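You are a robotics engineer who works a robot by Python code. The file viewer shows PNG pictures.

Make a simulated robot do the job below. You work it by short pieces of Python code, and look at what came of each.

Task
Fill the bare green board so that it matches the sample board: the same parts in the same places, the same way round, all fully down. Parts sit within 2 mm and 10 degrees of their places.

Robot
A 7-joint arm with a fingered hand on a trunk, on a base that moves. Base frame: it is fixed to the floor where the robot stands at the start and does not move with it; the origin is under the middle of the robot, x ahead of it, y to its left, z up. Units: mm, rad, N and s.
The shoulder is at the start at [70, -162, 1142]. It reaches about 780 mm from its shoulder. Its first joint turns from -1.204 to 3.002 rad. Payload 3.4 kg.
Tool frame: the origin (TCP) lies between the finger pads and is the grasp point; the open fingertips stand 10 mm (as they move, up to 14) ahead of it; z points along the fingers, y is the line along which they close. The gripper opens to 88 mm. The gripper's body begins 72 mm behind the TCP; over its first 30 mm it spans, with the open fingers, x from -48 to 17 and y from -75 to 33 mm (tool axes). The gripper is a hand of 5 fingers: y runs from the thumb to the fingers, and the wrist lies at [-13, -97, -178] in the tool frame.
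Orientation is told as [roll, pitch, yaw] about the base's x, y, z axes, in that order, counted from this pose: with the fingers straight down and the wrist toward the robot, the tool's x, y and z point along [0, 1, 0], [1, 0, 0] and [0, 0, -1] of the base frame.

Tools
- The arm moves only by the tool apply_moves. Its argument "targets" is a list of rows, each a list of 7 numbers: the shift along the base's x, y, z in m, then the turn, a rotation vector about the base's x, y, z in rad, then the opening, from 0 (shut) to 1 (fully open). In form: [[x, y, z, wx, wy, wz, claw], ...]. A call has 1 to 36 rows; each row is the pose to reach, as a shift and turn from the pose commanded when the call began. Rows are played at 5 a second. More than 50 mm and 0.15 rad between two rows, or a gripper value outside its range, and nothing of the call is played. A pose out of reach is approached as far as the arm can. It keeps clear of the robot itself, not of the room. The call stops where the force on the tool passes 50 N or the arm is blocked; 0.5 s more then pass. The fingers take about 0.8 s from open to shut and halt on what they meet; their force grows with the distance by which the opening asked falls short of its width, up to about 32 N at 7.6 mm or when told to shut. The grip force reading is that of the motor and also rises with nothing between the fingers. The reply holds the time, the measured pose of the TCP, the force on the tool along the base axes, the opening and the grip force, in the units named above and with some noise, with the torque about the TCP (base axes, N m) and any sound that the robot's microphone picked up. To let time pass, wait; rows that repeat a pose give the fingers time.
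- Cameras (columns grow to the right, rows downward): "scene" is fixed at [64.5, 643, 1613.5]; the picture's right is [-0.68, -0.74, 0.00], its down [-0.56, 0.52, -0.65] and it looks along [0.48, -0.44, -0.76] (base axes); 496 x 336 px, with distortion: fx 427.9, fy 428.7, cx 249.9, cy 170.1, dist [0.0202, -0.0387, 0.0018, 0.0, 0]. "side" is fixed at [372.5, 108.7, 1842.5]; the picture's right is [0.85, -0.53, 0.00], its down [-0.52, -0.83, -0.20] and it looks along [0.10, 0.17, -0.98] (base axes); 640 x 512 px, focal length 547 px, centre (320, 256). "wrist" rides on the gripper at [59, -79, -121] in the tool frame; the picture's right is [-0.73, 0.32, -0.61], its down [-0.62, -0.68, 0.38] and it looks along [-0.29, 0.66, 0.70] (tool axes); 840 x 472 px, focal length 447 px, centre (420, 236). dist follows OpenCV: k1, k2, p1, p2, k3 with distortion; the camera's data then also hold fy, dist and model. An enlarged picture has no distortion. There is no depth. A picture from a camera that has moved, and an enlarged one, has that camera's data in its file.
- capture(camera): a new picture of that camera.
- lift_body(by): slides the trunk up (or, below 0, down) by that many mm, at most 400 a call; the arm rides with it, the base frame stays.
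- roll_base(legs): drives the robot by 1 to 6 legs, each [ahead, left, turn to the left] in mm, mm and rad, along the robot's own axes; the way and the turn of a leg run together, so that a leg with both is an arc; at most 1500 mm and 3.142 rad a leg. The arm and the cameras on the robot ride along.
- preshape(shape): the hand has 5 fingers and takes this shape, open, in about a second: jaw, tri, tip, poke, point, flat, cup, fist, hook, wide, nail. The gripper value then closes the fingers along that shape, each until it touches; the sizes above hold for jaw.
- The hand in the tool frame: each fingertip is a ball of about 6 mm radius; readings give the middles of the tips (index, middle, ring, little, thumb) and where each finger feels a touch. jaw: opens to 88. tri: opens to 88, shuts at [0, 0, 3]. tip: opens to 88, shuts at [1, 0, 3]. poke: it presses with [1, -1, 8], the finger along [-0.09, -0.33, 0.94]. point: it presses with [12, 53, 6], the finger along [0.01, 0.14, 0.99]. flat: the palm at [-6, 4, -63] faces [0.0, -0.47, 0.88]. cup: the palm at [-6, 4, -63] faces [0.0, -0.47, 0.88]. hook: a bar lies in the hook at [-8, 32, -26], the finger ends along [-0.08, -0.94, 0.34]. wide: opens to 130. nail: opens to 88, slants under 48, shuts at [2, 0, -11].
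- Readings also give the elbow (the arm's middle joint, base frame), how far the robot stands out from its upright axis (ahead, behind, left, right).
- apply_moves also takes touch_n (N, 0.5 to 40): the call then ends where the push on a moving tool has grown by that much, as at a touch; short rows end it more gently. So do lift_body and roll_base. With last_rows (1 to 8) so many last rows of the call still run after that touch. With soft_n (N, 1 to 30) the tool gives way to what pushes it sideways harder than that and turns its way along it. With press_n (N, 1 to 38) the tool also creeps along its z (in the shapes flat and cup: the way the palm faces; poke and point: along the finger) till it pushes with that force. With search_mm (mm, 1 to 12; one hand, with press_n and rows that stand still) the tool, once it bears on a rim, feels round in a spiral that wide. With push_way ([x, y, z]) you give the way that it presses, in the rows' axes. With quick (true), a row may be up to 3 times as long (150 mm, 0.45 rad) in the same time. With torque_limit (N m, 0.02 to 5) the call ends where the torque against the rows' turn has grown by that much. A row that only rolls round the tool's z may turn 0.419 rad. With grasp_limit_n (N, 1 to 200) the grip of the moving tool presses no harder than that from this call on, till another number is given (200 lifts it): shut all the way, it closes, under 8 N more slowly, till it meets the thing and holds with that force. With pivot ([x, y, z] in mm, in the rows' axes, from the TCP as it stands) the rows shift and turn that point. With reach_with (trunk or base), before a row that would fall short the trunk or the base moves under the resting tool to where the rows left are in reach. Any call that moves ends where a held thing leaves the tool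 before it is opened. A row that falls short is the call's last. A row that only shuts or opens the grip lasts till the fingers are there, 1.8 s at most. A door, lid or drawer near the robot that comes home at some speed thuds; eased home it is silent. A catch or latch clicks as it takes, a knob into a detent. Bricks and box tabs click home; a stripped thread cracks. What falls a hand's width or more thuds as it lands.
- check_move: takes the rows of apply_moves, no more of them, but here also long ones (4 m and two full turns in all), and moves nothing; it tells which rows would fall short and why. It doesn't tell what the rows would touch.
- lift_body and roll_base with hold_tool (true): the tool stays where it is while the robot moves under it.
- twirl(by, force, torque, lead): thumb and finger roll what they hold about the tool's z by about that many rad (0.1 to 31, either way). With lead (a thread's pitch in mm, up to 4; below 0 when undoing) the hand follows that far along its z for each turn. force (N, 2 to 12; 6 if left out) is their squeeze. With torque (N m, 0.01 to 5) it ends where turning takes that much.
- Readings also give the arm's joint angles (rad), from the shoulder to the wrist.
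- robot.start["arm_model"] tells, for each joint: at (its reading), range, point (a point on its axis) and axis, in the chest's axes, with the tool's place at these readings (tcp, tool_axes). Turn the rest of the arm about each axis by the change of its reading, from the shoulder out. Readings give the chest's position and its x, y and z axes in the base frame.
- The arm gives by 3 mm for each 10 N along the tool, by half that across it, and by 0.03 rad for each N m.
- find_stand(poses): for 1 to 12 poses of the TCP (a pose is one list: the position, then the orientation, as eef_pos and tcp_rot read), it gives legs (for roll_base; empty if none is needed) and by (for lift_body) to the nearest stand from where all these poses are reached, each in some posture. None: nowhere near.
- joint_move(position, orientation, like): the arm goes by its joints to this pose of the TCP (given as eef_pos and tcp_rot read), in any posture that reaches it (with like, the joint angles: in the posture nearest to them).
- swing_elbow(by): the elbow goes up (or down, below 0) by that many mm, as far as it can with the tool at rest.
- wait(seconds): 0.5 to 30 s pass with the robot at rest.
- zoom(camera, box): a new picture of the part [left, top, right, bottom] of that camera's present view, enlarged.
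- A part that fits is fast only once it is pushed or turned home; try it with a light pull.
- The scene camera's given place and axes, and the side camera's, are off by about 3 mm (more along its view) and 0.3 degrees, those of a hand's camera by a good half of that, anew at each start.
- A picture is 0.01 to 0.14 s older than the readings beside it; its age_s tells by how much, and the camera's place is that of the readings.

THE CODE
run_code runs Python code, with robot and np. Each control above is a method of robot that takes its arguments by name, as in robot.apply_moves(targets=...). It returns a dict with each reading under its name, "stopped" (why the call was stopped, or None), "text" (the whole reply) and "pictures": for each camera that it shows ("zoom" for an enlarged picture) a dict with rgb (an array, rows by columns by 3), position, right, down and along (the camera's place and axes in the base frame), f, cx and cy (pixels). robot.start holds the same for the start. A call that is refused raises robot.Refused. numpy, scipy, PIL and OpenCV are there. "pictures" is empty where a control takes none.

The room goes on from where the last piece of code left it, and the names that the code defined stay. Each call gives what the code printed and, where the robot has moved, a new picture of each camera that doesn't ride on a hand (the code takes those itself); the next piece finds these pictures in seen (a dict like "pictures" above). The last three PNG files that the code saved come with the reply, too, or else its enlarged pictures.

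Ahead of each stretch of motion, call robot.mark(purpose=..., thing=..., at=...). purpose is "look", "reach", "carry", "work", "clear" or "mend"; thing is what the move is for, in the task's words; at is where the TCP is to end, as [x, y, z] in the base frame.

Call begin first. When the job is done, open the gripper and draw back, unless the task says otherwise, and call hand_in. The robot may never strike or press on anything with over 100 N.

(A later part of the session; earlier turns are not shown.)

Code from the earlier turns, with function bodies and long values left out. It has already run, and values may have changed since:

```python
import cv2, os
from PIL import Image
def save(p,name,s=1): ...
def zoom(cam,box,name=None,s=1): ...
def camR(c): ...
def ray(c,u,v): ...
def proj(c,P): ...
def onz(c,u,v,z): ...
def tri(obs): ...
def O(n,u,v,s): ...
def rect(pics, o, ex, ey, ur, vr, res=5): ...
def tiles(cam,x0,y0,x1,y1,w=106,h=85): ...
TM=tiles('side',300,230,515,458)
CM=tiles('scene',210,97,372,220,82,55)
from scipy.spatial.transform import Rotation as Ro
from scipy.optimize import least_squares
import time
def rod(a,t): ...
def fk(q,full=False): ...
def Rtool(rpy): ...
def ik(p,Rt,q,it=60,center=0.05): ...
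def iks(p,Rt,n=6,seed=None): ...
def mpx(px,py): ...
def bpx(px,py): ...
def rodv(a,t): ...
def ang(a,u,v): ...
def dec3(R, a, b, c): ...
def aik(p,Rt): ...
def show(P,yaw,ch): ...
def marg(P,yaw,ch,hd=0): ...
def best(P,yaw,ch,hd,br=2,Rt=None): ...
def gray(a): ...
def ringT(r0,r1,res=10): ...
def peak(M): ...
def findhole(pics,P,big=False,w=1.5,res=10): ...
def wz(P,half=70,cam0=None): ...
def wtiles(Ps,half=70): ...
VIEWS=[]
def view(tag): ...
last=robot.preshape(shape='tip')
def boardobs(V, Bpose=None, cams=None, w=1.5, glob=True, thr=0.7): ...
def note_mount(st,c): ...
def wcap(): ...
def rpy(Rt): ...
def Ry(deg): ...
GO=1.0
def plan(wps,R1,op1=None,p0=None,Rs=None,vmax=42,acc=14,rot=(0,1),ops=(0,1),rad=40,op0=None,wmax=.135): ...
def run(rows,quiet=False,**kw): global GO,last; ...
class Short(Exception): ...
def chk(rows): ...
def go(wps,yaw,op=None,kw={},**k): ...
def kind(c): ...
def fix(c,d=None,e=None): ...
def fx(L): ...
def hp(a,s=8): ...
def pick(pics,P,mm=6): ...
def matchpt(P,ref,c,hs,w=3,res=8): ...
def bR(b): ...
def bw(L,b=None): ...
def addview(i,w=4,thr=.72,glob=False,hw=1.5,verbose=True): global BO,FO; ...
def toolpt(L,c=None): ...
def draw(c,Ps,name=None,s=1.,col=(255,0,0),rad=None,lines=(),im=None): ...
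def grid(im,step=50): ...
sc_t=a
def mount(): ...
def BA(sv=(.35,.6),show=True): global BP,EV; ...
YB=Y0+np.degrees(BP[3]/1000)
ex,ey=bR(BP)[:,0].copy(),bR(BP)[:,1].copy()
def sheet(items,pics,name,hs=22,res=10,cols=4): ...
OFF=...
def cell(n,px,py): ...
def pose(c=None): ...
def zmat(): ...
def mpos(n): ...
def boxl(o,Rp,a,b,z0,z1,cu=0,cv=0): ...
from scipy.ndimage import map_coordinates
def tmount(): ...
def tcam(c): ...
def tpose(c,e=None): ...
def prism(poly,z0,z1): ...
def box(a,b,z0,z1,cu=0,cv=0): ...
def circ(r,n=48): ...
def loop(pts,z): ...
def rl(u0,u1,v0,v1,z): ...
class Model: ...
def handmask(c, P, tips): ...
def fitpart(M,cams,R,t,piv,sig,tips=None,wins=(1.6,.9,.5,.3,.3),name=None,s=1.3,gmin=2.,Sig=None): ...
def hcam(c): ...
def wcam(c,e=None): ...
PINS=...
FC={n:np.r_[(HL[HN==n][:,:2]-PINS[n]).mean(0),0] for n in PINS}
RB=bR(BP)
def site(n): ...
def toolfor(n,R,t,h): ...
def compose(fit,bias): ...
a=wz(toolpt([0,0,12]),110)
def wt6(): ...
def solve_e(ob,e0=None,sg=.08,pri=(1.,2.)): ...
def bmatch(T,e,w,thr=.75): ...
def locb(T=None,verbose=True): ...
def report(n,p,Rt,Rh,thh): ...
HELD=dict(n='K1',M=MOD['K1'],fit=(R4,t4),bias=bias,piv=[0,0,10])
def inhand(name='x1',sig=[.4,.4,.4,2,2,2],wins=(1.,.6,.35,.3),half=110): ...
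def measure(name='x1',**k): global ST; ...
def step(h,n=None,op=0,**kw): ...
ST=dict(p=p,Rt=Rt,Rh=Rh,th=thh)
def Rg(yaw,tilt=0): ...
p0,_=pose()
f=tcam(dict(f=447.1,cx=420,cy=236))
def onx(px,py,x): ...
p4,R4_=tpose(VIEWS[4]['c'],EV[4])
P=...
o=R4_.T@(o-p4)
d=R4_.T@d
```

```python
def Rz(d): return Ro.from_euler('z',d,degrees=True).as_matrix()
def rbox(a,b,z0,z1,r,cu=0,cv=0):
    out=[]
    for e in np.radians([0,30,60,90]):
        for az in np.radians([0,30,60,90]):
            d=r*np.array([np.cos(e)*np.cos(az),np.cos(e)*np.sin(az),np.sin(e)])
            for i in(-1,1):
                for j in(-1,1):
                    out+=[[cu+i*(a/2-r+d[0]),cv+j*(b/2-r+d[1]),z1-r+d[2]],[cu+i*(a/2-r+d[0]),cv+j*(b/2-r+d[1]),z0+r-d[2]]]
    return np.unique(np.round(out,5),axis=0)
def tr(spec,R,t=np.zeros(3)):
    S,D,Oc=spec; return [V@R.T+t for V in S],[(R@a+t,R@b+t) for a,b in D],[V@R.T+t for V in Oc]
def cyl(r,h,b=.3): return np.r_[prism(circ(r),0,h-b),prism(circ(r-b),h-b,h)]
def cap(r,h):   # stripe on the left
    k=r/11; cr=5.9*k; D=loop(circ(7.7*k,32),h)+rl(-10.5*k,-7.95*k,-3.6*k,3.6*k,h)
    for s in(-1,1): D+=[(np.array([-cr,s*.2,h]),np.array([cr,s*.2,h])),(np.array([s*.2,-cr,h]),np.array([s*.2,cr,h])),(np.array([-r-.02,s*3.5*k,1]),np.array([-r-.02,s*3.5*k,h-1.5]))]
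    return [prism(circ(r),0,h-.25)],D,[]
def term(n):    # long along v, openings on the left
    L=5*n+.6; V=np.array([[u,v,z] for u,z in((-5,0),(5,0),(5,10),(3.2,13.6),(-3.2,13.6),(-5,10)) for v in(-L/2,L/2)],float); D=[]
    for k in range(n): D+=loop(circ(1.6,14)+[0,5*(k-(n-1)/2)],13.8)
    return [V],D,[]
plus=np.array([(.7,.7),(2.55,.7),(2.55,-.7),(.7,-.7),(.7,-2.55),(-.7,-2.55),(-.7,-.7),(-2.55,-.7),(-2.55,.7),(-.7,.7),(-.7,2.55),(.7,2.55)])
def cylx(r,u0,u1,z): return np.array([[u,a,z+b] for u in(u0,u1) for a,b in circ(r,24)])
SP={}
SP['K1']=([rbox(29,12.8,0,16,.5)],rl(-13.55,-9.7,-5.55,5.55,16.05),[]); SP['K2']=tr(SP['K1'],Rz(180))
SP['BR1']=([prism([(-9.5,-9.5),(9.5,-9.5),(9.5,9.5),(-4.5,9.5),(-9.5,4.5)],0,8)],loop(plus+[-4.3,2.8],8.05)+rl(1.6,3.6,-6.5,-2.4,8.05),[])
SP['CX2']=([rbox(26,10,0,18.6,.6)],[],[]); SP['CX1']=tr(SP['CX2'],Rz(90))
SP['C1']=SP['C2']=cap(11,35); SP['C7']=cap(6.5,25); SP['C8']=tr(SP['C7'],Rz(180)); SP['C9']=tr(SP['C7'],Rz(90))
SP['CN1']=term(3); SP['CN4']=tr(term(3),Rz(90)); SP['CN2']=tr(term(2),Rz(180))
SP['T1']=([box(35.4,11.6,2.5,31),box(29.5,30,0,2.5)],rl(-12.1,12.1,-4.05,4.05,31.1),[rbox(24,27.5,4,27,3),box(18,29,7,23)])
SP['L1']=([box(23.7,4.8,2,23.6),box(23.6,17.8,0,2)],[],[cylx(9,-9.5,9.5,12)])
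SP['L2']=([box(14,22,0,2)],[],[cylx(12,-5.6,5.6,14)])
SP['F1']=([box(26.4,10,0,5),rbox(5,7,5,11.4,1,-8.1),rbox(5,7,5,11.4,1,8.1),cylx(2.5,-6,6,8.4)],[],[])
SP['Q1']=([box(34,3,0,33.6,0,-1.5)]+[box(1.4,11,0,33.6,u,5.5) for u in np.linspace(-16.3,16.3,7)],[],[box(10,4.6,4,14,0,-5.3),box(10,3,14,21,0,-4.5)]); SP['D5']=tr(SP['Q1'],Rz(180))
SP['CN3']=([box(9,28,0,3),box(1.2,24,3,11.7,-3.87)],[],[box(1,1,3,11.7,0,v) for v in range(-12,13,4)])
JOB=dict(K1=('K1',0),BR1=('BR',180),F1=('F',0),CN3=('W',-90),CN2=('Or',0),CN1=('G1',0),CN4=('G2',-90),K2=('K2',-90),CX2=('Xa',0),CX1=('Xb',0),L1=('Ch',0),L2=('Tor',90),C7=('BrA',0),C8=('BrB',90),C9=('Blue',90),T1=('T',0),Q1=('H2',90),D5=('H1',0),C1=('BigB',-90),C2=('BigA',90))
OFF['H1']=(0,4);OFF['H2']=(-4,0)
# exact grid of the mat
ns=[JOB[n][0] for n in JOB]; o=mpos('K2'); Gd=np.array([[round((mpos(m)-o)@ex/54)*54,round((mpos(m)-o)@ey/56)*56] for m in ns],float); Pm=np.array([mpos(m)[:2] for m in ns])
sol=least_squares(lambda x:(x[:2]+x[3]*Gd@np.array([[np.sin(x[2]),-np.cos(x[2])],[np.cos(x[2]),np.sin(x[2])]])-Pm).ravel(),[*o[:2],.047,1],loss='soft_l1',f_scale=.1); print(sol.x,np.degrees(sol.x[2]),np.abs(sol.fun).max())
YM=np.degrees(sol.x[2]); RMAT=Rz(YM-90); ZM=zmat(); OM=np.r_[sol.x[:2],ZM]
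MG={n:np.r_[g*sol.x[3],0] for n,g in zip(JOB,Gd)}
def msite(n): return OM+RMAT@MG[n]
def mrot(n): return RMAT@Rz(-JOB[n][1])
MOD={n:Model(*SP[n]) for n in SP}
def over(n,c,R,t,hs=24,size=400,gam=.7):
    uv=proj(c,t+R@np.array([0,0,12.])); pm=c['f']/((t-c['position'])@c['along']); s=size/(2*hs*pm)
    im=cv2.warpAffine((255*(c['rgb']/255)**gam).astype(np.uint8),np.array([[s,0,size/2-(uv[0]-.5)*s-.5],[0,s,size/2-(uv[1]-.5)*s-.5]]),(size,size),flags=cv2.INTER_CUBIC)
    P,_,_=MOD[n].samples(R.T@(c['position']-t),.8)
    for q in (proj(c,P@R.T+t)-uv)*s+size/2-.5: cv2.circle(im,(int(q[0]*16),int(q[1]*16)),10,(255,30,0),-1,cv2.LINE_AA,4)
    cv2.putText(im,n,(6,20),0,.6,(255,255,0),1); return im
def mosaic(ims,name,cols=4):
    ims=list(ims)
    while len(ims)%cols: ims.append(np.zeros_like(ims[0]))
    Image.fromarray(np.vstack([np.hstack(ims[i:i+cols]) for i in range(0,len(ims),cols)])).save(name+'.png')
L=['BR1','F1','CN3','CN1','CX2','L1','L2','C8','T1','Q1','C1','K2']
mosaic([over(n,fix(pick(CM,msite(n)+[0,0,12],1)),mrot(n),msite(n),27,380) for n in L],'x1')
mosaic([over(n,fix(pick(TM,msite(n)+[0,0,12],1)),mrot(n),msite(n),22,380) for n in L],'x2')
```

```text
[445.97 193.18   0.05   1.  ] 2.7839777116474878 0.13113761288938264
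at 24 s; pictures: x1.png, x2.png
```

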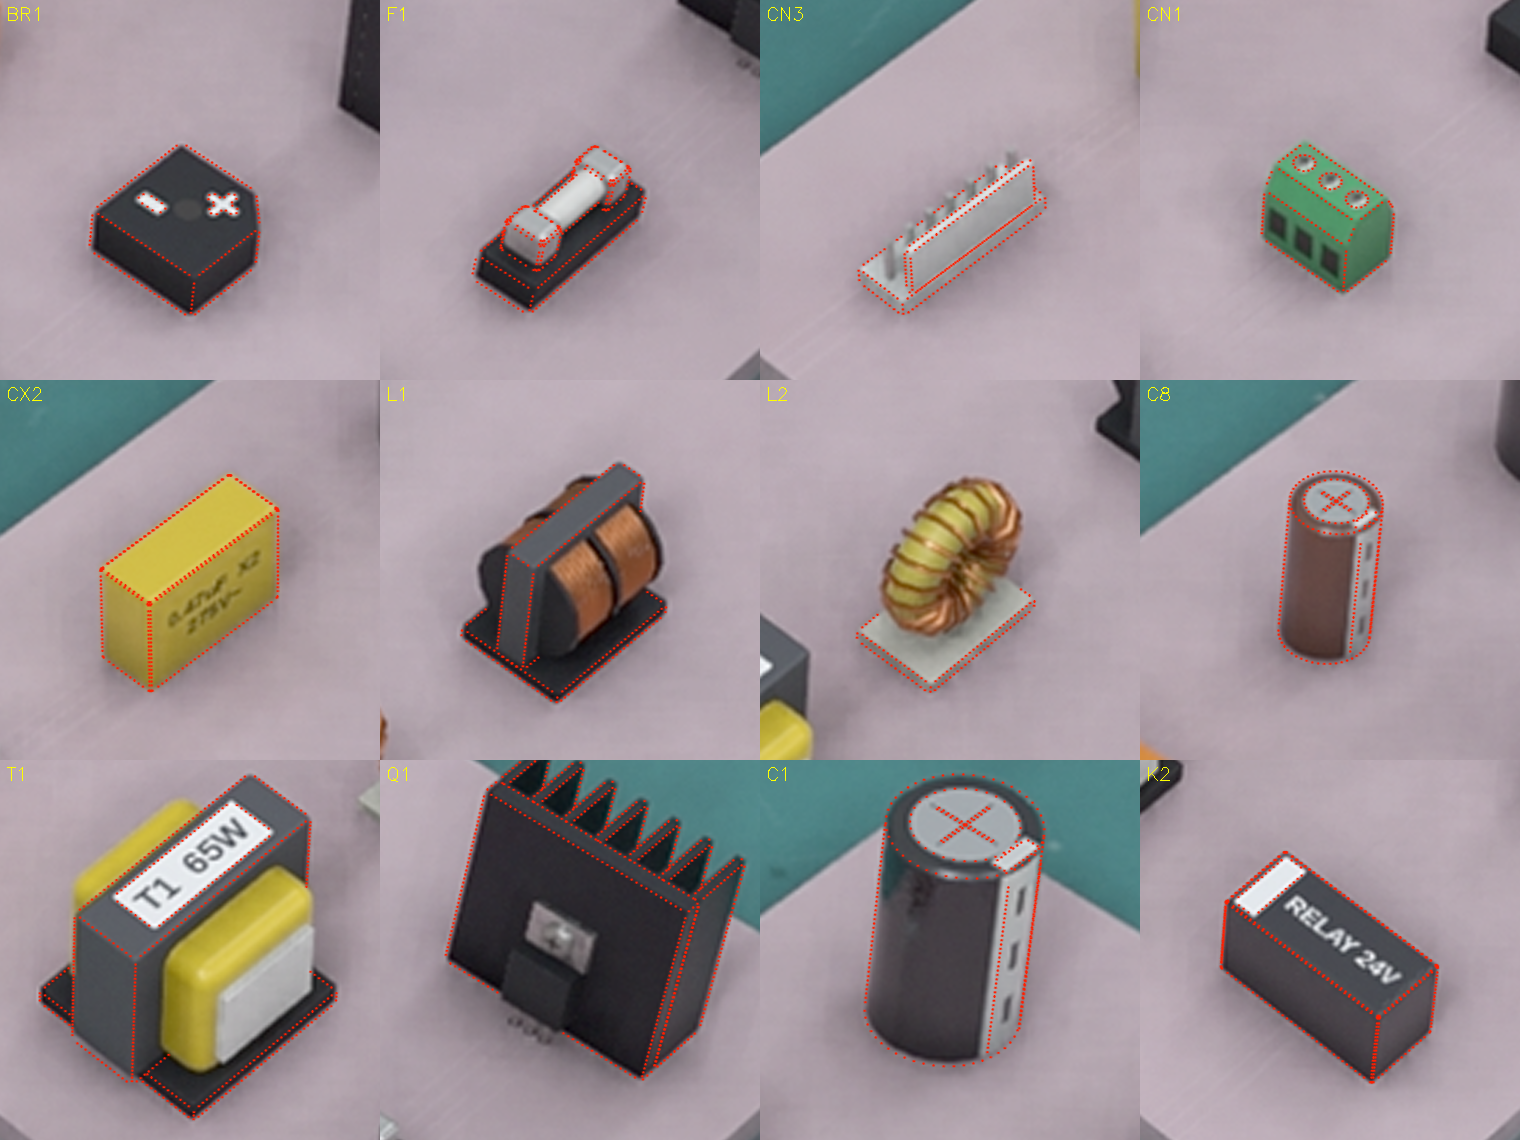

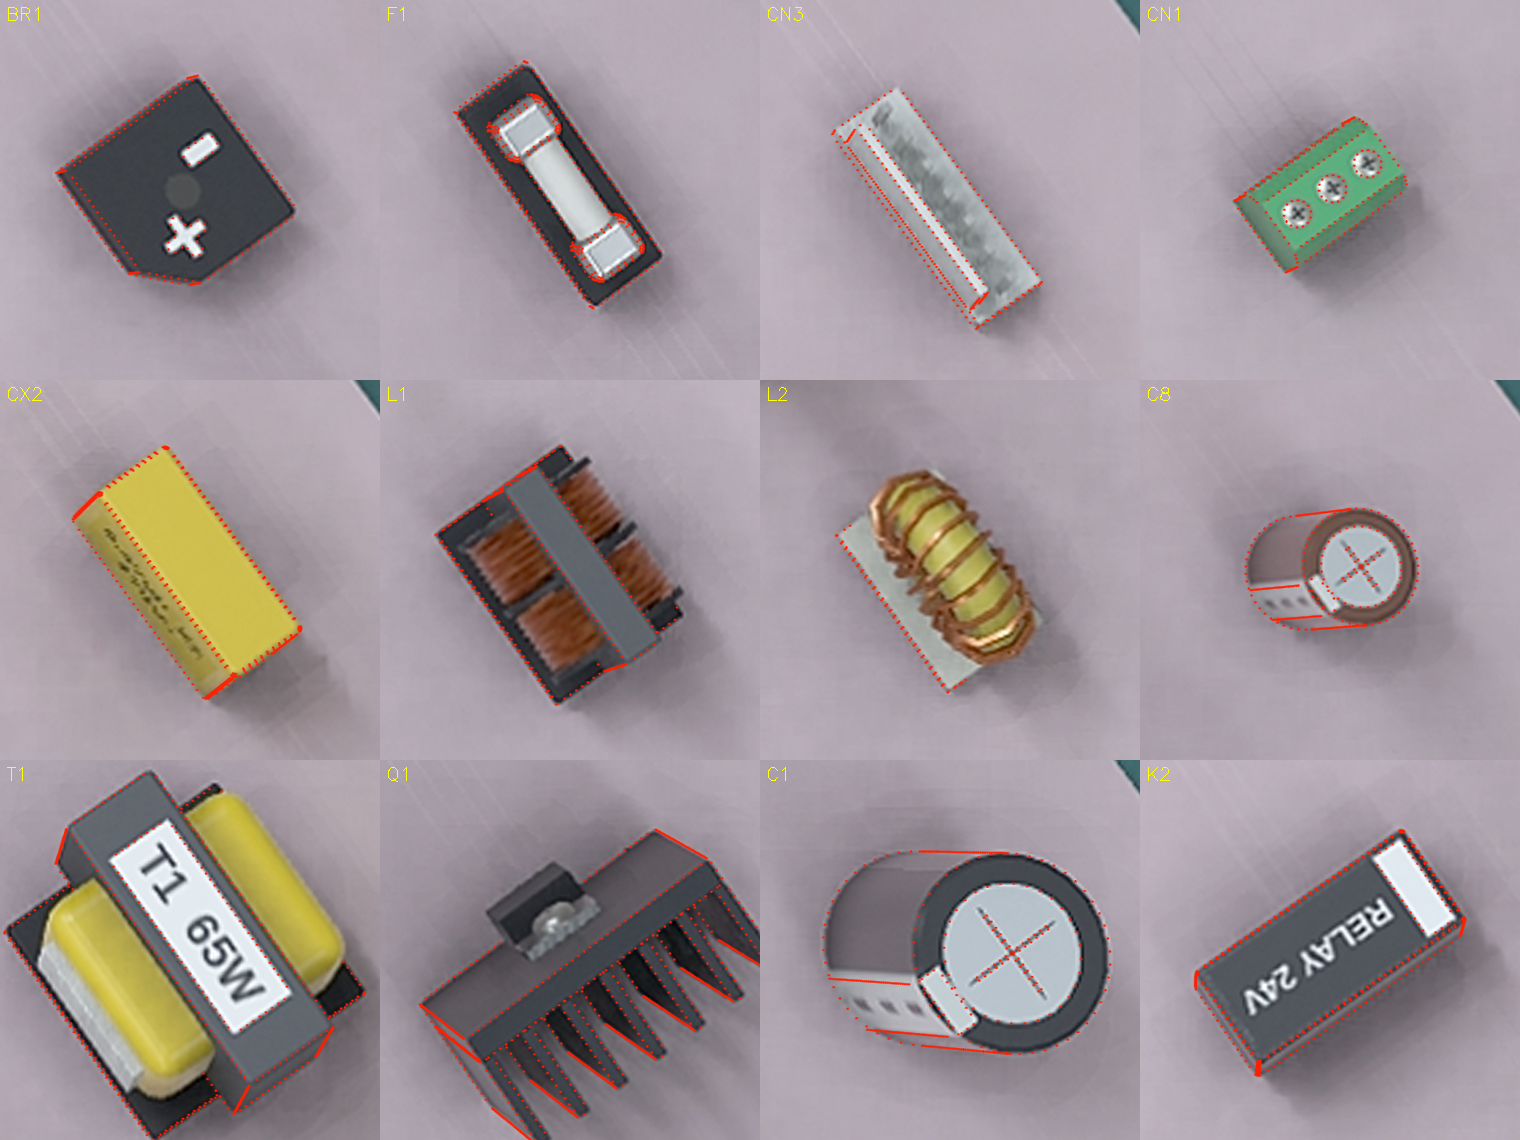

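```python
def rcyl(r,h,b):
    return np.vstack([np.c_[circ(r-b+b*np.cos(e),40),np.full(40,z)] for e in np.radians([0,30,60,90]) for z in(h-b+b*np.sin(e),b-b*np.sin(e))])
for n in('C1','C2','C7','C8','C9'):
    r,h,b=(11,35,1.1) if n in('C1','C2') else (6.5,25,.8); SP[n]=([rcyl(r,h,b)],SP[n][1],[])
SP['F1'][0][0]=box(26,9.8,0,5); SP['T1'][0][0]=box(35.4,11.6,3,31)
def _samples(s,eye,ds=.4):
    if not hasattr(s,'A'): s.A,s.B,s.N1,s.N2=[np.array([e[k] for e in s.E]).reshape(-1,3) for k in range(4)]
    f1=((eye-s.A)*s.N1).sum(1)>0; f2=((eye-s.A)*s.N2).sum(1)>0; k=(f1!=f2)|(f1&((s.N1*s.N2).sum(1)<.8))
    P=[];D=[];I=[]
    for j,(a,b) in enumerate(list(zip(s.A[k],s.B[k]))+s.dec):
        l=np.linalg.norm(b-a)
        if l<.45: continue
        m=.6 if l>3 else 0; n=max(1,int((l-2*m)/ds)); t=m+(np.arange(n)+.5)/n*(l-2*m); P.append(a+np.outer(t/l,b-a));D.append(np.tile((b-a)/l,(n,1)));I.append(np.full(n,j))
    P=np.vstack(P);D=np.vstack(D);I=np.concatenate(I); k=~s.hidden(P,eye); return P[k],D[k],I[k]
Model.samples=_samples; MOD={n:Model(*SP[n]) for n in SP}
ONMAT=set(JOB)-{'K1'}; PLACED={'K1'}
class MatModel:
    def __init__(s,eye,skip=()):
        P=[];D=[]
        for n in JOB:
            R=Rz(-JOB[n][1]); o=MG[n]
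            if n in skip or np.linalg.norm(o-eye)>260: continue
            if n in ONMAT: p,d,_=MOD[n].samples(R.T@(eye-o),1.)
            else:
                t=np.arange(8)*np.pi/4; pins=[q for q in PINS[n]][(2 if n in('Q1','D5') else 0):]
                p=np.vstack([np.c_[q[0]+HR*np.cos(t),q[1]+HR*np.sin(t),0*t] for q in pins]); d=np.tile(np.c_[-np.sin(t),np.cos(t),0*t],(len(pins),1))
            P.append(p@R.T+o);D.append(d@R.T)
        s.P=np.vstack(P);s.D=np.vstack(D)
    def samples(s,eye): return s.P,s.D,np.zeros(len(s.P),int)
HR=.9
def spheres(iy,ty):
    S=[]
    def caps(a,b,ra,rb):
        a=np.array(a,float);b=np.array(b,float)
        for t in np.linspace(0,1,max(2,int(np.linalg.norm(b-a)/4)+1)): S.append([*(a+(b-a)*t),ra+(rb-ra)*t])
    k=np.clip((30-iy)/12,0,1.2)
    I=[(0,iy,3.2),(0.5,iy+4+2.2*k,-9),(3,iy+4+6*k,-30),(8,15+.3*iy,-62)]
    for a,b,ra,rb in zip(I,I[1:],(5.8,7,8),(7,8,9)): caps(a,b,ra,rb)
    ni=len(S)
    Tm=[(0,ty,1.8),(0,ty-7,-14),(2,-24+.55*ty,-43),(3,-28,-75)]
    for a,b,ra,rb in zip(Tm,Tm[1:],(7.2,8.5,12),(8.5,11,17)): caps(a,b,ra,rb)
    for x,y,z in((-11,27,-24),(-25,26,-28),(-38,20,-34)): caps((x,y,z),(x+3,y-25,z-5),7.5,7); caps((x,y,z),(x,y-4,z-35),7.5,8)
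    return np.array(S),ni
_hm=handmask
def handmask(c,P,tips):
    m=_hm(c,P,tips); S,ni=spheres(tips[0][1],tips[4][1]); S=np.r_[S[:ni],S[-54:]]; o=tmount()[0]; d=P-o; L=np.linalg.norm(d,axis=1); d/=L[:,None]; q=S[:,:3]-o; t=d@q.T
    return m|((((q**2).sum(1)-t**2)<(S[:,3]+.6)**2)&(t<L[:,None]-3)).any(1)
def bbox(n): V=np.vstack(SP[n][0]+SP[n][2]); return V.min(0),V.max(0)
def obstacles(skip=()):
    Ob=[(n+'@mat',mrot(n),msite(n),*bbox(n)) for n in ONMAT if n not in skip]+[(n,RB,site(n),*bbox(n)) for n in PLACED if n not in skip]
    Ob+=[('purple',RMAT,OM+RMAT@[108,0,0],np.array([-6.5,-6.5,0]),np.array([6.5,6.5,25])),('orange relay',RMAT,OM+RMAT@[162,168,0],np.array([-6.5,-14.5,0]),np.array([6.5,14.5,16]))]
    Ob+=[('railL',RB,bw([0,0,0]),np.array([-129,-80,-10]),np.array([-113,80,4.])),('railR',RB,bw([0,0,0]),np.array([102,-80,-10]),np.array([118,80,4.]))]
    return Ob
def tipsfor(op): w=88*op; return w/2+5.3,-(w/2+6.5)
def clearance(rows,p0,R0_,op0,skip=(),held=None,width=None,show=3):
    Ob=obstacles(skip); A=np.array([[0,0,0,0,0,0,op0]]+rows); best={}
    for i in range(len(A)-1):
        for t in np.linspace(0,1,6)[1:]:
            r=A[i]+(A[i+1]-A[i])*t; Rt=Ro.from_rotvec(r[3:6]).as_matrix()@R0_; p=p0+r[:3]*1000
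            S,_=spheres(*tipsfor(max(r[6],(width or 0)/88)))
            if held is not None:
                lo,hi=bbox(held[0]); g=np.array([[u,v,z] for u in np.linspace(lo[0],hi[0],5) for v in np.linspace(lo[1],hi[1],5) for z in(-4,hi[2]/2)]); S=np.r_[S,np.c_[g@held[1].T+held[2],np.zeros(len(g))]]
            W=S[:,:3]@Rt.T+p
            for nm,R,o,lo,hi in Ob:
                if np.linalg.norm(o[:2]-p[:2])>130 and not nm.startswith('rail'): continue
                q=(W-o)@R
                if nm[:2] in('C1','C2','C7','C8','C9'): d=np.hypot(np.maximum(np.hypot(q[:,0],q[:,1])-hi[0],0),np.maximum(q[:,2]-hi[2],0))
                else: d=np.linalg.norm(np.maximum(np.maximum(lo-q,q-hi),0),axis=1)
                d=(d-S[:,3]).min()
                if d<best.get(nm,(99,))[0]: best[nm]=(round(float(d),1),i+1)
    L=sorted(best.items(),key=lambda a:a[1]); print('clear',L[:show]); return L[0][1][0] if L else 99
def locm(T=None,name=None,skip=(),wins=(3,1.6,.8,.4,.3)):
    T=T or wt6(); C=[wcam(c) for c in T]; eye=RMAT.T@(C[0]['position']-OM)
    R,t,i=fitpart(MatModel(eye,skip),C,RMAT,OM,eye,[1,1,1,.12,.12,.12],last['fingertips'],wins=wins,name=name,s=.6)
    p,Rt=C[0]['hand']; D=RMAT@R.T; p2=OM+D@(p-t); print('locm n',i['n'],'inl %.2f'%i['inl'],'true-read',p2-pose(T[0])[0],'sd',i['sd'][:3]); return p2,D@Rt
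def gripR(yaw,roll=0,tilt=0): return Ry(yaw)@Ro.from_euler('xy',[roll,tilt],degrees=True).as_matrix()
def grip_pose(G):
    n=G['n']; Rt=gripR(YM+G['yaw'],G.get('roll',0),G.get('tilt',0)); pt=msite(n)+mrot(n)@np.array([*G.get('at',(0,0)),G['h']])
    return pt-Rt@np.array([.3,G.get('y',-1.),2.4]),Rt
def leave_to(G,relop=None,hover=5,zc=892,do=True,via=None,**k):
    global GRIP
    GRIP=G; pt,Rt=grip_pose(G); p0,R0_=ST['p'],ST['Rt']; op=(G['w']+G.get('gap',12))/88; relop=relop or (HELD['w']+6)/88
    up=p0+[0,0,max(30,zc-p0[2])]; ov=np.r_[pt[:2],max(zc-5,pt[2]+hover+30)]
    rows=plan([up]+(via or [])+[ov,pt+[0,0,hover]],Rt,op,p0=p0,Rs=R0_,op0=relop,rot=k.pop('rot',(.12,.85)),ops=(.2,.7),rad=k.pop('rad',45),**k)
    rows=[[0,0,0,0,0,0,relop]]+rows; chk(rows); cl=clearance(rows,p0,R0_,relop,skip=(G['n'],HELD['n'])); print('own',end=' '); clearance(rows[3:],p0,R0_,relop,skip=[n for n in JOB if n!=HELD['n']],show=1) if False else print()
    if not do: return rows
    assert cl>1.5
    robot.mark(purpose='clear',thing=NAME[HELD['n']],at=[float(x) for x in up]); run(rows[:1],quiet=True)
    robot.mark(purpose='reach',thing=NAME[G['n']],at=[float(x) for x in pt]); run(rows[1:],touch_n=None) if False else run(rows[1:])
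NAME=dict(K1='blue relay K1',K2='black relay K2',BR1='bridge rectifier BR1',F1='fuse F1',CN3='white header CN3',CN2='orange terminal CN2',CN1='green terminal CN1',CN4='green terminal CN4',CX1='yellow capacitor CX1',CX2='yellow capacitor CX2',L1='choke L1',L2='ring coil L2',C7='brown capacitor C7',C8='brown capacitor C8',C9='blue capacitor C9',T1='transformer T1',Q1='heat sink Q1',D5='heat sink D5',C1='big capacitor C1',C2='big capacitor C2')
HELD['w']=12.8
G=dict(n='BR1',yaw=-90,h=7.0,w=19,gap=8,roll=-2)
print(gripR(0,-2)@[0,0,-30])
rows=leave_to(G,hover=14,do=False); print(len(rows))
pt,Rt=grip_pose(G); clearance([[0,0,0,0,0,0,25/88]],pt,Rt,25/88,skip=['BR1'])
G['roll']=2; pt,Rt=grip_pose(G); clearance([[0,0,0,0,0,0,25/88]],pt,Rt,25/88,skip=['BR1'])
```

```text
[-1.05  0.   29.98]
clear [('D5@mat', (4.5, 19)), ('CN1@mat', (22.4, 19)), ('T1@mat', (36.7, 13))]
own 
19
clear [('D5@mat', (2.4, 1)), ('CN1@mat', (16.6, 1)), ('orange relay', (36.2, 1))]
clear [('D5@mat', (0.1, 1)), ('CN1@mat', (18.3, 1)), ('orange relay', (36.2, 1))]
at 24 s; pictures: scene, side
```

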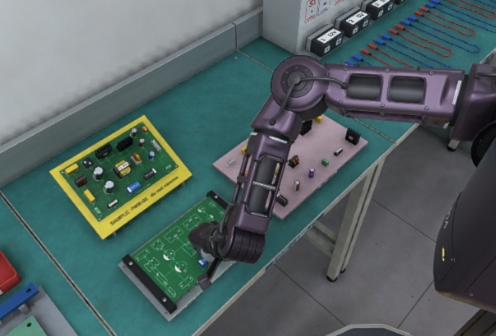

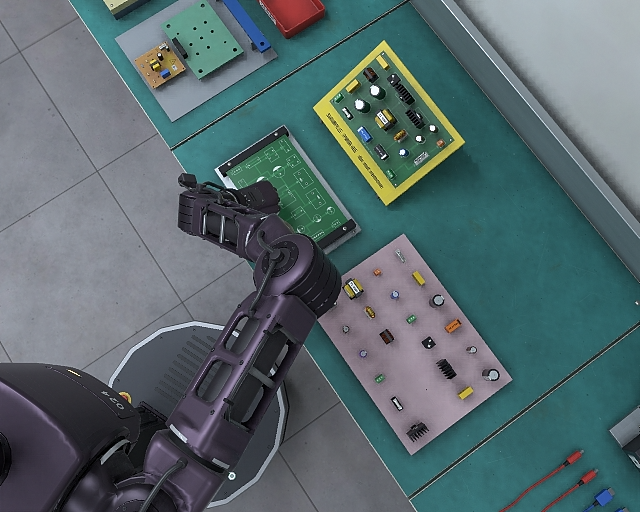

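```python
G=dict(n='BR1',yaw=-90,h=6.9,w=19,gap=7.5,roll=-2,y=-.3)
leave_to(G,hover=14); print(last['fingertips'],last['joint angles'])
p,Rt=locm(name='x2'); pt,Rg_=grip_pose(G); print('to go',pt-p,np.degrees(Ro.from_matrix(Rg_@Rt.T).as_rotvec()))
a=wz(msite('BR1')+[0,0,10],110); save(a,'x1.png',1.2)
def showboard(name='x3',res=4.5):
    T=tiles('side',212,120,366,282); save(rect(fx(T),bw([-5,0,6]),RB[:,0],RB[:,1],[-125,125],[-80,80],res),name+'.png'); return T
showboard();
```

```text
clear [('D5@mat', (5.3, 19)), ('CN1@mat', (22.0, 19)), ('T1@mat', (36.7, 13))]
own 
t30.6 18 rows p [566.6  36.1 831.6] rpy [ -0.18  -1.91 -87.38] F [0.3, -0.5, 0.0] op 24.6 g 0.0  
[[0.1, 18.8, 3.1], [-7.7, -3.0, -39.0], [-21.3, -5.9, -46.8], [-30.0, -7.4, -52.2], [-0.8, -20.3, 3.9]] [1.62, 0.703, -2.522, 1.435, 1.443, -1.292, 2.782]
Traceback (most recent call last):
  File "code49", line 4, in <module>
    p,Rt=locm(name='x2'); pt,Rg_=grip_pose(G); print('to go',pt-p,np.degrees(Ro.from_matrix(Rg_@Rt.T).as_rotvec()))
         ~~~~^^^^^^^^^^^
  File "code48", line 75, in locm
    R,t,i=fitpart(MatModel(eye,skip),C,RMAT,OM,eye,[1,1,1,.12,.12,.12],last['fingertips'],wins=wins,name=name,s=.6)
          ~~~~~~~^^^^^^^^^^^^^^^^^^^^^^^^^^^^^^^^^^^^^^^^^^^^^^^^^^^^^^^^^^^^^^^^^^^^^^^^^^^^^^^^^^^^^^^^^^^^^^^^^^
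  File "code38", line 58, in fitpart
    n=int(max(w*pm,2.5)*2)+2; off=np.arange(-n,n+1)/2; pr=0
                                  ~~~~~~~~~^^^^^^^^
numpy._core._exceptions._ArrayMemoryError: Unable to allocate 1.36 EiB for an array with shape (196341164986365376,) and data type int64
at 31 s; pictures: scene, side, 366_zoom.png, 367_zoom.png, 368_zoom.png
```

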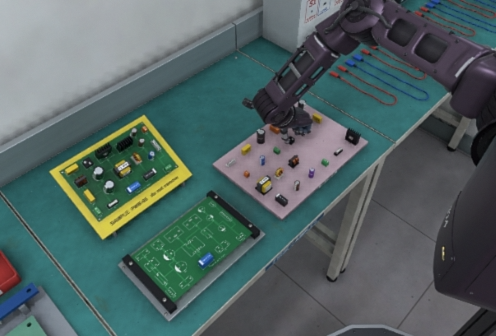

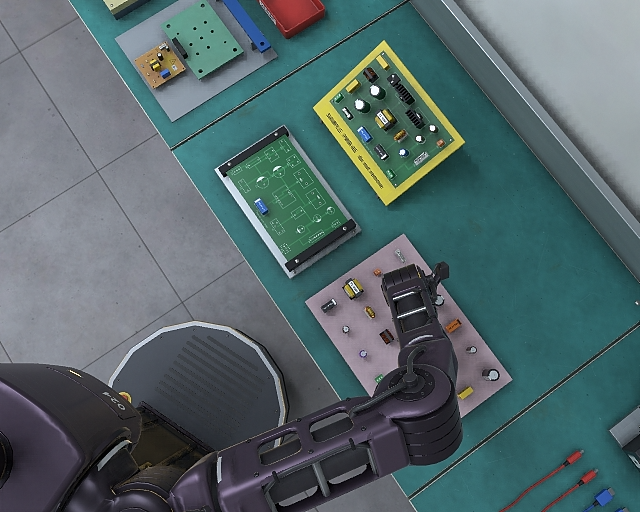

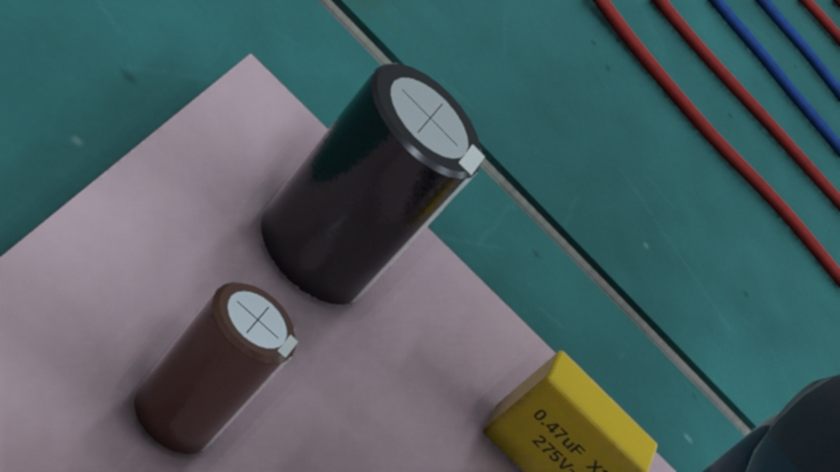

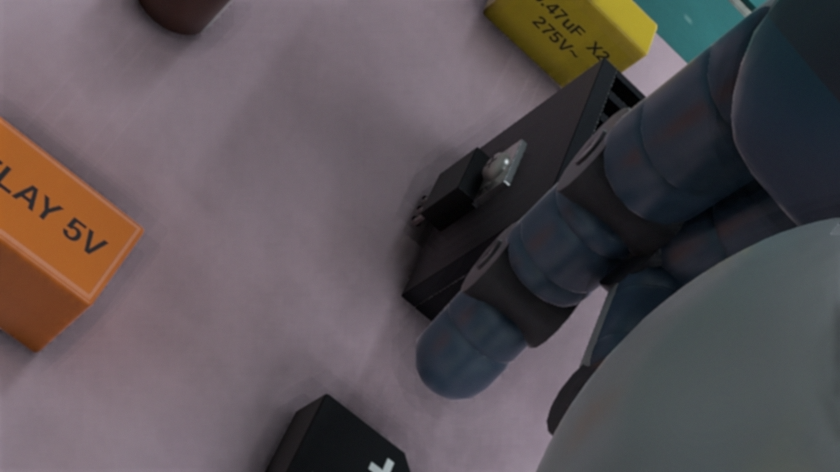

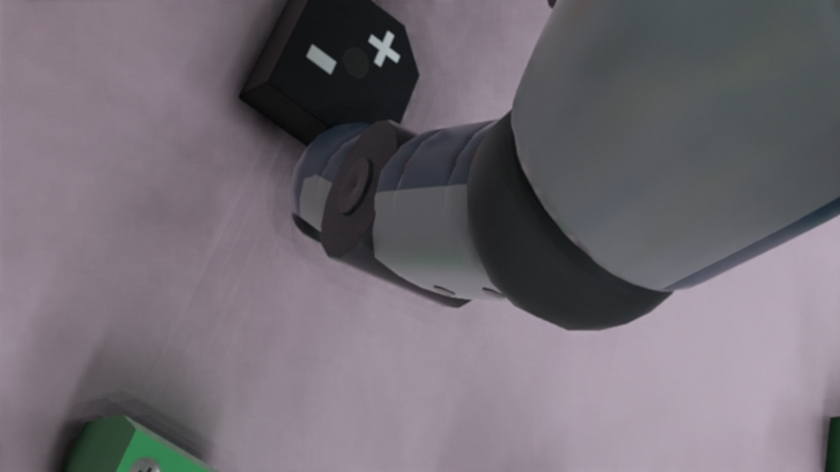

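```python
def fitpart(M,cams,R,t,piv,sig,tips=None,wins=(1.6,.9,.5,.3,.3),name=None,s=1.3,gmin=2.,Sig=None):
    x=np.zeros(6); piv=np.array(piv,float); pw=t+R@piv; Wp=np.diag(1/np.r_[sig[:3],np.radians(sig[3:])]) if Sig is None else Sig
    def T(x): R2=Ro.from_rotvec(x[3:]).as_matrix()@R; return R2,pw+x[:3]-R2@piv
    ims=[cv2.GaussianBlur(np.sqrt(c['rgb'].astype(np.float32)+4)*16,(0,0),1.0) for c in cams]
    for w in wins:
        R2,t2=T(x); obs=[]
        for ci,(c,im) in enumerate(zip(cams,ims)):
            P,D,I=M.samples(R2.T@(c['position']-t2)); Pw=P@R2.T+t2; uv=proj(c,Pw); h,wd=im.shape[:2]; dep=(Pw-c['position'])@c['along']
            k=(uv[:,0]>8)&(uv[:,0]<wd-8)&(uv[:,1]>8)&(uv[:,1]<h-8)&(dep>20); P,D,Pw,uv,dep=P[k],D[k],Pw[k],uv[k],dep[k]
            if len(P) and tips is not None and c.get('hand') is not None:
                k=~handmask(c,(Pw-c['hand'][0])@c['hand'][1],tips); P,D,Pw,uv,dep=P[k],D[k],Pw[k],uv[k],dep[k]
            if not len(P): continue
            tg=proj(c,Pw+.1*D@R2.T)-uv; tg/=np.linalg.norm(tg,axis=1)[:,None]; nr=np.c_[-tg[:,1],tg[:,0]]; pm=c['f']/np.median(dep)
            n=int(max(w*pm,2.5)*2)+2; off=np.arange(-n,n+1)/2; pr=0
            for a in(-.15,0,.15):
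                q=(uv[:,None]+off[None,:,None]*nr[:,None]+a*pm*tg[:,None]-.5); pr=pr+np.stack([map_coordinates(im[...,j],[q[...,1],q[...,0]],order=1,mode='nearest') for j in range(3)],-1)/3
            g=np.linalg.norm(pr[:,2:]-pr[:,:-2],axis=-1); o=off[1:-1]; pk=np.zeros_like(g,bool); pk[:,1:-1]=(g[:,1:-1]>=g[:,2:])&(g[:,1:-1]>g[:,:-2])
            sc=np.where(pk&(g>gmin),np.sqrt(np.minimum(g,14))*np.exp(-.5*(o/(max(w*pm,2.5)*.9))**2),0); j=sc.argmax(1); ok=sc.max(1)>0; j=np.clip(j,1,len(o)-2); r=np.arange(len(j))
            a,b,cc=g[r,j-1],g[r,j],g[r,j+1]; d=o[j]+np.clip(.25*(a-cc)/np.minimum(a-2*b+cc,-1e-6),-.5,.5)
            obs.append((c,P[ok],(uv+d[:,None]*nr)[ok],nr[ok],pm,np.minimum(b[ok]/6,1),P,ci))
        def res(x,raw=False):
            R2,t2=T(x); r=np.concatenate([((proj(c,P@R2.T+t2)-m)*nr).sum(1)/pm for c,P,m,nr,pm,wt,_,_ in obs])
            if raw: return r
            r=r/np.sqrt(1+(r/(.3*w))**2)*np.concatenate([o[5] for o in obs]); return np.r_[r/.3,Wp@x]
        so=least_squares(res,x,method='lm',x_scale=[1,1,1,.05,.05,.05]); x=so.x
    R2,t2=T(x); r=res(x,True); sd=np.sqrt(np.diag(np.linalg.inv(so.jac.T@so.jac)))
    if name:
        outs=[]
        for c,P,m,nr,pm,wt,Pall,ci in obs:
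            im=cv2.resize((255*(c['rgb']/255)**.7).astype(np.uint8),None,fx=s,fy=s,interpolation=cv2.INTER_CUBIC)
            for q in proj(c,Pall@R2.T+t2)*s-.5: cv2.circle(im,(int(q[0]*16),int(q[1]*16)),13,(255,40,0),-1,cv2.LINE_AA,4)
            outs.append(im)
        if name=='ret': return R2,t2,dict(d=np.r_[x[:3],np.degrees(x[3:])],sd=np.r_[sd[:3],np.degrees(sd[3:])],n=len(r),inl=float(np.mean(np.abs(r)<.12)),im=outs)
        mosaic(outs,name,min(2,len(outs)))
    return R2,t2,dict(d=np.r_[x[:3],np.degrees(x[3:])],sd=np.r_[sd[:3],np.degrees(sd[3:])],n=len(r),inl=float(np.mean(np.abs(r)<.12)))
t0=time.time();p,Rt=locm(name='x2'); pt,Rg_=grip_pose(G); print('to go',pt-p,np.degrees(Ro.from_matrix(Rg_@Rt.T).as_rotvec()),time.time()-t0)
def showboard(name='x3',res=4.5):
    T=tiles('side',212,120,366,282); save(rect(fx(T),bw([-5,0,6]),RB[:,0],RB[:,1],[-125,125],[-80,80],res),name+'.png'); return T
def checkplaced(L,name='x3',cams=('side','scene')):
    ims=[]
    for n in L:
        C=[]
        for cam in cams:
            c=seenc(cam); u,v=proj(fix(c),site(n)+[0,0,10]); hw,hh=(27,21) if cam=='side' else (24,16); C.append(fix(zoom(cam,[int(u-hw),int(v-hh),int(u+hw),int(v+hh)])))
        R,t,i=fitpart(MOD[n],C,RB,site(n),[0,0,0],[1.5,1.5,1.5,5,5,5],wins=(1.2,.8,.5,.4)); print(n,'off',RB.T@(t-site(n)),'rot',np.degrees(Ro.from_matrix(RB.T@R).as_rotvec()),'inl %.2f'%i['inl'],'sd',i['sd'])
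        ims+=[over(n,c,R,t,25,330) for c in C]
    mosaic(ims,name,min(4,len(ims)))
def seenc(cam): return robot.start['pictures'][cam]
checkplaced(['K1'])
```

```text
locm n 1053 inl 0.62 true-read [-2.16 -0.94  0.01] sd [0.15 0.09 0.16]
to go [  0.97   1.44 -10.97] [-0.01 -0.19  0.16] 6.882597923278809
K1 off [-0.27  0.17 -0.04] rot [-0.55  0.17 -0.06] inl 0.92 sd [0.04 0.06 0.07 0.27 0.19 0.13]
at 31 s; pictures: x2.png, x3.png
```

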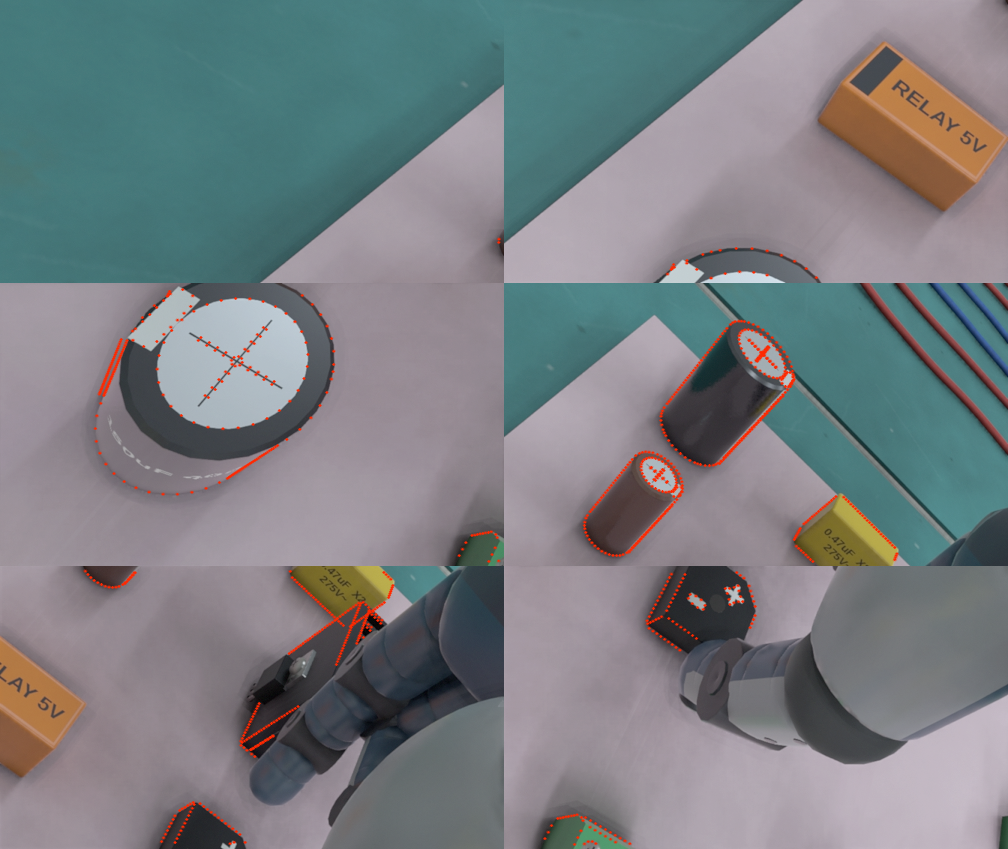

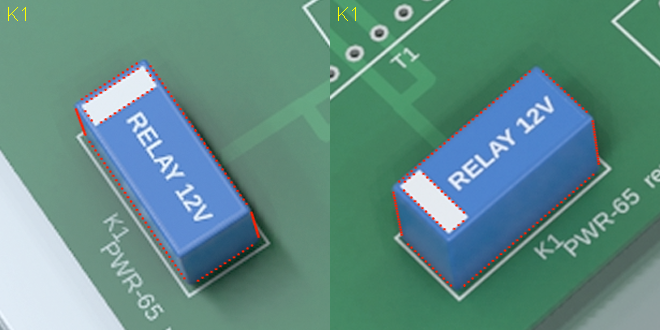

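```python
def approach(p,Rt,close=False,dz=0,**kw):
    pt,Rg_=grip_pose(GRIP); d=(pt+[0,0,dz]-p)/1000; rv=Ro.from_matrix(Rg_@Rt.T).as_rotvec(); n=2 if abs(d[2])<.008 else 3
    fr=np.arange(1,n+1)/n; fl=np.minimum(1,fr*1.5); rows=[[float(x) for x in (*(d[:2]*b),d[2]*a,*(rv*b),GO)] for a,b in zip(fr,fl)]
    return run(rows,**kw)
approach(p,Rt,touch_n=3); print(last['fingertips'],last.get('touch'))
p,Rt=locm(); print('to go',Rt.T@(pt-p))
a=wz(msite('BR1')+[0,0,6],110); save(a,'x1.png',1.2)
```

```text
t32.0 3 rows p [566.33  35.36 822.66] rpy [ -0.11  -1.93 -87.39] F [-0.2, 0.3, 0.8] op 25.5 g 0.1 STOP stopped in row 3: the force on the tool changed by as much as was asked; the commanded pose now lies on the row's line, as far along as the tool got
[[0.1, 18.8, 3.1], [-7.7, -3.0, -39.0], [-21.3, -5.9, -46.8], [-30.0, -7.4, -52.2], [-0.3, -20.3, 3.7]] None
locm n 946 inl 0.62 true-read [-0.73  0.3  -0.51] sd [0.14 0.08 0.16]
to go [-0.14 -0.99  1.48]
at 32 s; pictures: scene, side, x1.png
```

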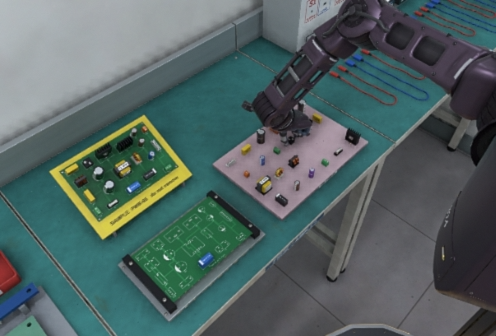

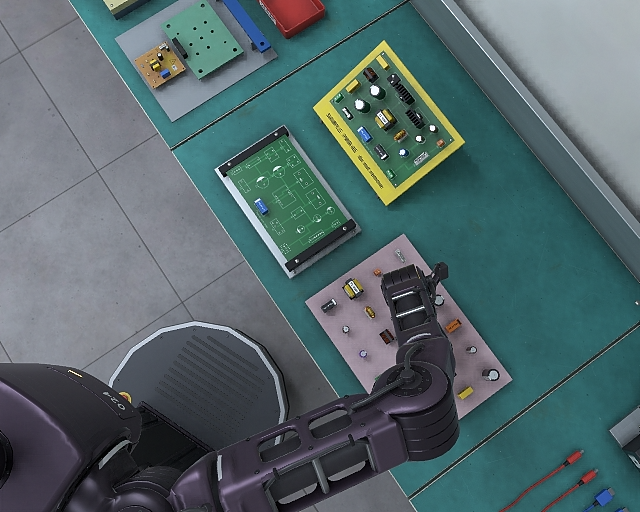

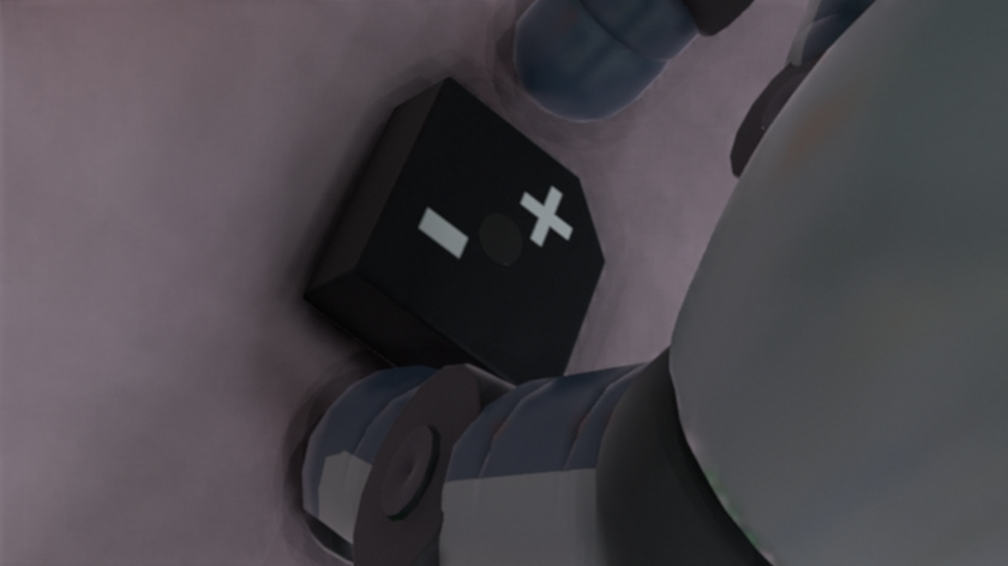

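```python
def arm_fit(p,Rt,half=110):
    """fit the part on the mat in the hand camera, to learn the model's bias"""
    global HELD
    n=GRIP['n']; R,t=Rt.T@mrot(n),Rt.T@(msite(n)-p); piv=[*GRIP.get('at',(0,0)),GRIP['h']]; a=wz(msite(n)+[0,0,bbox(n)[1][2]*.5],half)
    R1,t1,i=fitpart(MOD[n],[hcam(a)],R,t,piv,[.4,.4,.4,1,1,1],last['fingertips'],wins=(.8,.5,.35,.3),name='x2',s=1); print('bias',i['d'],'n',i['n'],'inl %.2f'%i['inl'])
    HELD=dict(n=n,M=MOD[n],fit=(R1,t1),bias=(R1.T@R,R1.T@(t-t1)),piv=piv,w=GRIP['w'],R0=R,half=half); return R,t
arm_fit(p,Rt); d=(pt-p)/1000
run([[d[0],d[1],0,0,0,0,22/88],[d[0],d[1],d[2],0,0,0,22/88],[d[0],d[1],d[2],0,0,0,0]],grasp_limit_n=12); print(last['fingertips'],last.get('touch'))
R,t=HELD['fit']; HELD['fit']=(R,t-Rt.T@d*1000); inhand(sig=[1,1.5,1,4,4,4],wins=(2,1.2,.7,.4,.3));
```

```text
bias [0.2  0.03 0.13 0.49 1.04 0.02] n 274 inl 0.68
t33.5 3 rows p [565.15  37.12 820.88] rpy [ -0.17  -1.9  -87.29] F [0.1, -0.4, 0.4] op 20.7 g 11.8  
[[-0.3, 13.3, 1.6], [-6.4, -3.1, -45.0], [-21.3, -6.0, -51.3], [-29.8, -6.9, -56.7], [-0.6, -12.9, 0.9]] [[-0.9, 11.2, 1.3], None, None, None, [0.2, -8.7, 2.2]]
inhand d [-0.25 -0.28 -0.37  1.   -2.24  1.15] n 217 inl 0.73
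at 34 s; pictures: scene, side, x2.png, x1.png
```

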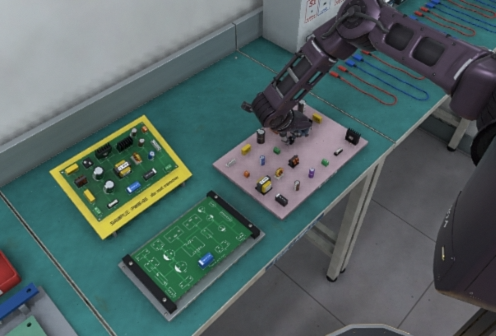

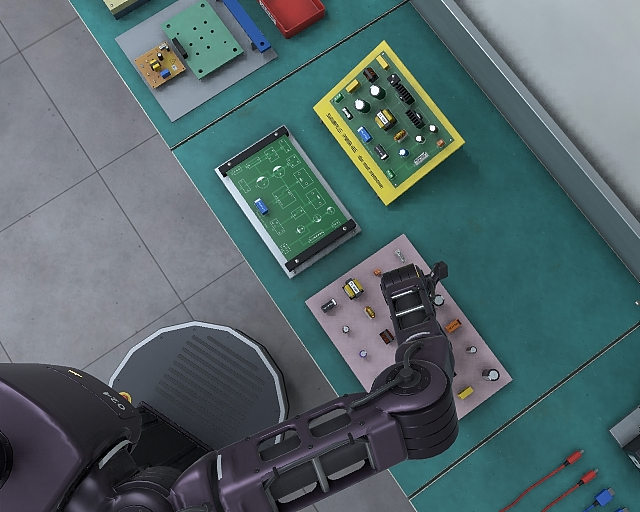

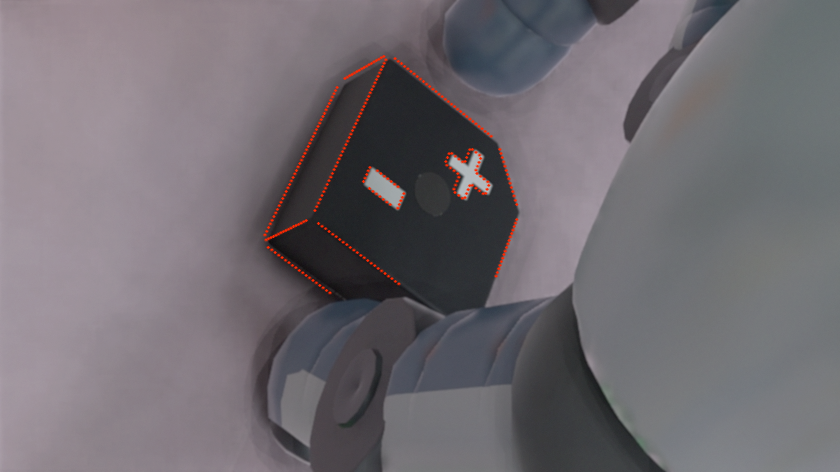

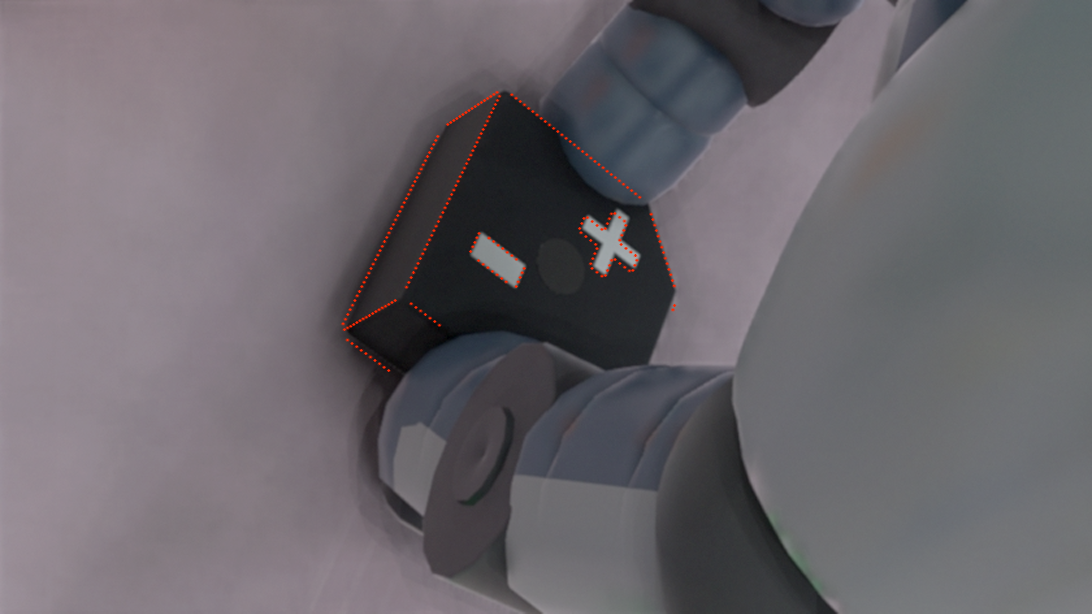

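```python
robot.mark(purpose='carry',thing=NAME['BR1'],at=[*site('BR1')[:2],835])
run([[0,0,z/1000,0,0,0,0.] for z in (2,5,9)]); print(last['fingertips'],last.get('touch'))
Rh,th_=inhand(sig=[1,1.5,1,6,6,6],wins=(2,1.2,.7,.4,.3)); print(th_,np.degrees(Ro.from_matrix(Rh@HELD['R0'].T).as_rotvec()))
```

```text
t34.5 3 rows p [564.79  36.04 830.39] rpy [ -0.08  -1.98 -87.46] F [0.5, 0.5, 0.3] op 20.8 g 12.1  
[[-0.3, 13.3, 1.6], [-6.9, -1.8, -49.8], [-21.4, -5.6, -54.3], [-30.8, -5.5, -58.0], [-0.6, -12.9, 0.9]] [[0.0, 9.6, 1.7], None, None, None, [-0.6, -8.8, 1.5]]
inhand d [-0.18  0.23  0.09 -0.52 -2.13 -0.67] n 217 inl 0.81
[-0.64 -0.64  8.98] [ 0.44 -4.37  0.51]
at 35 s; pictures: scene, side, x1.png
```

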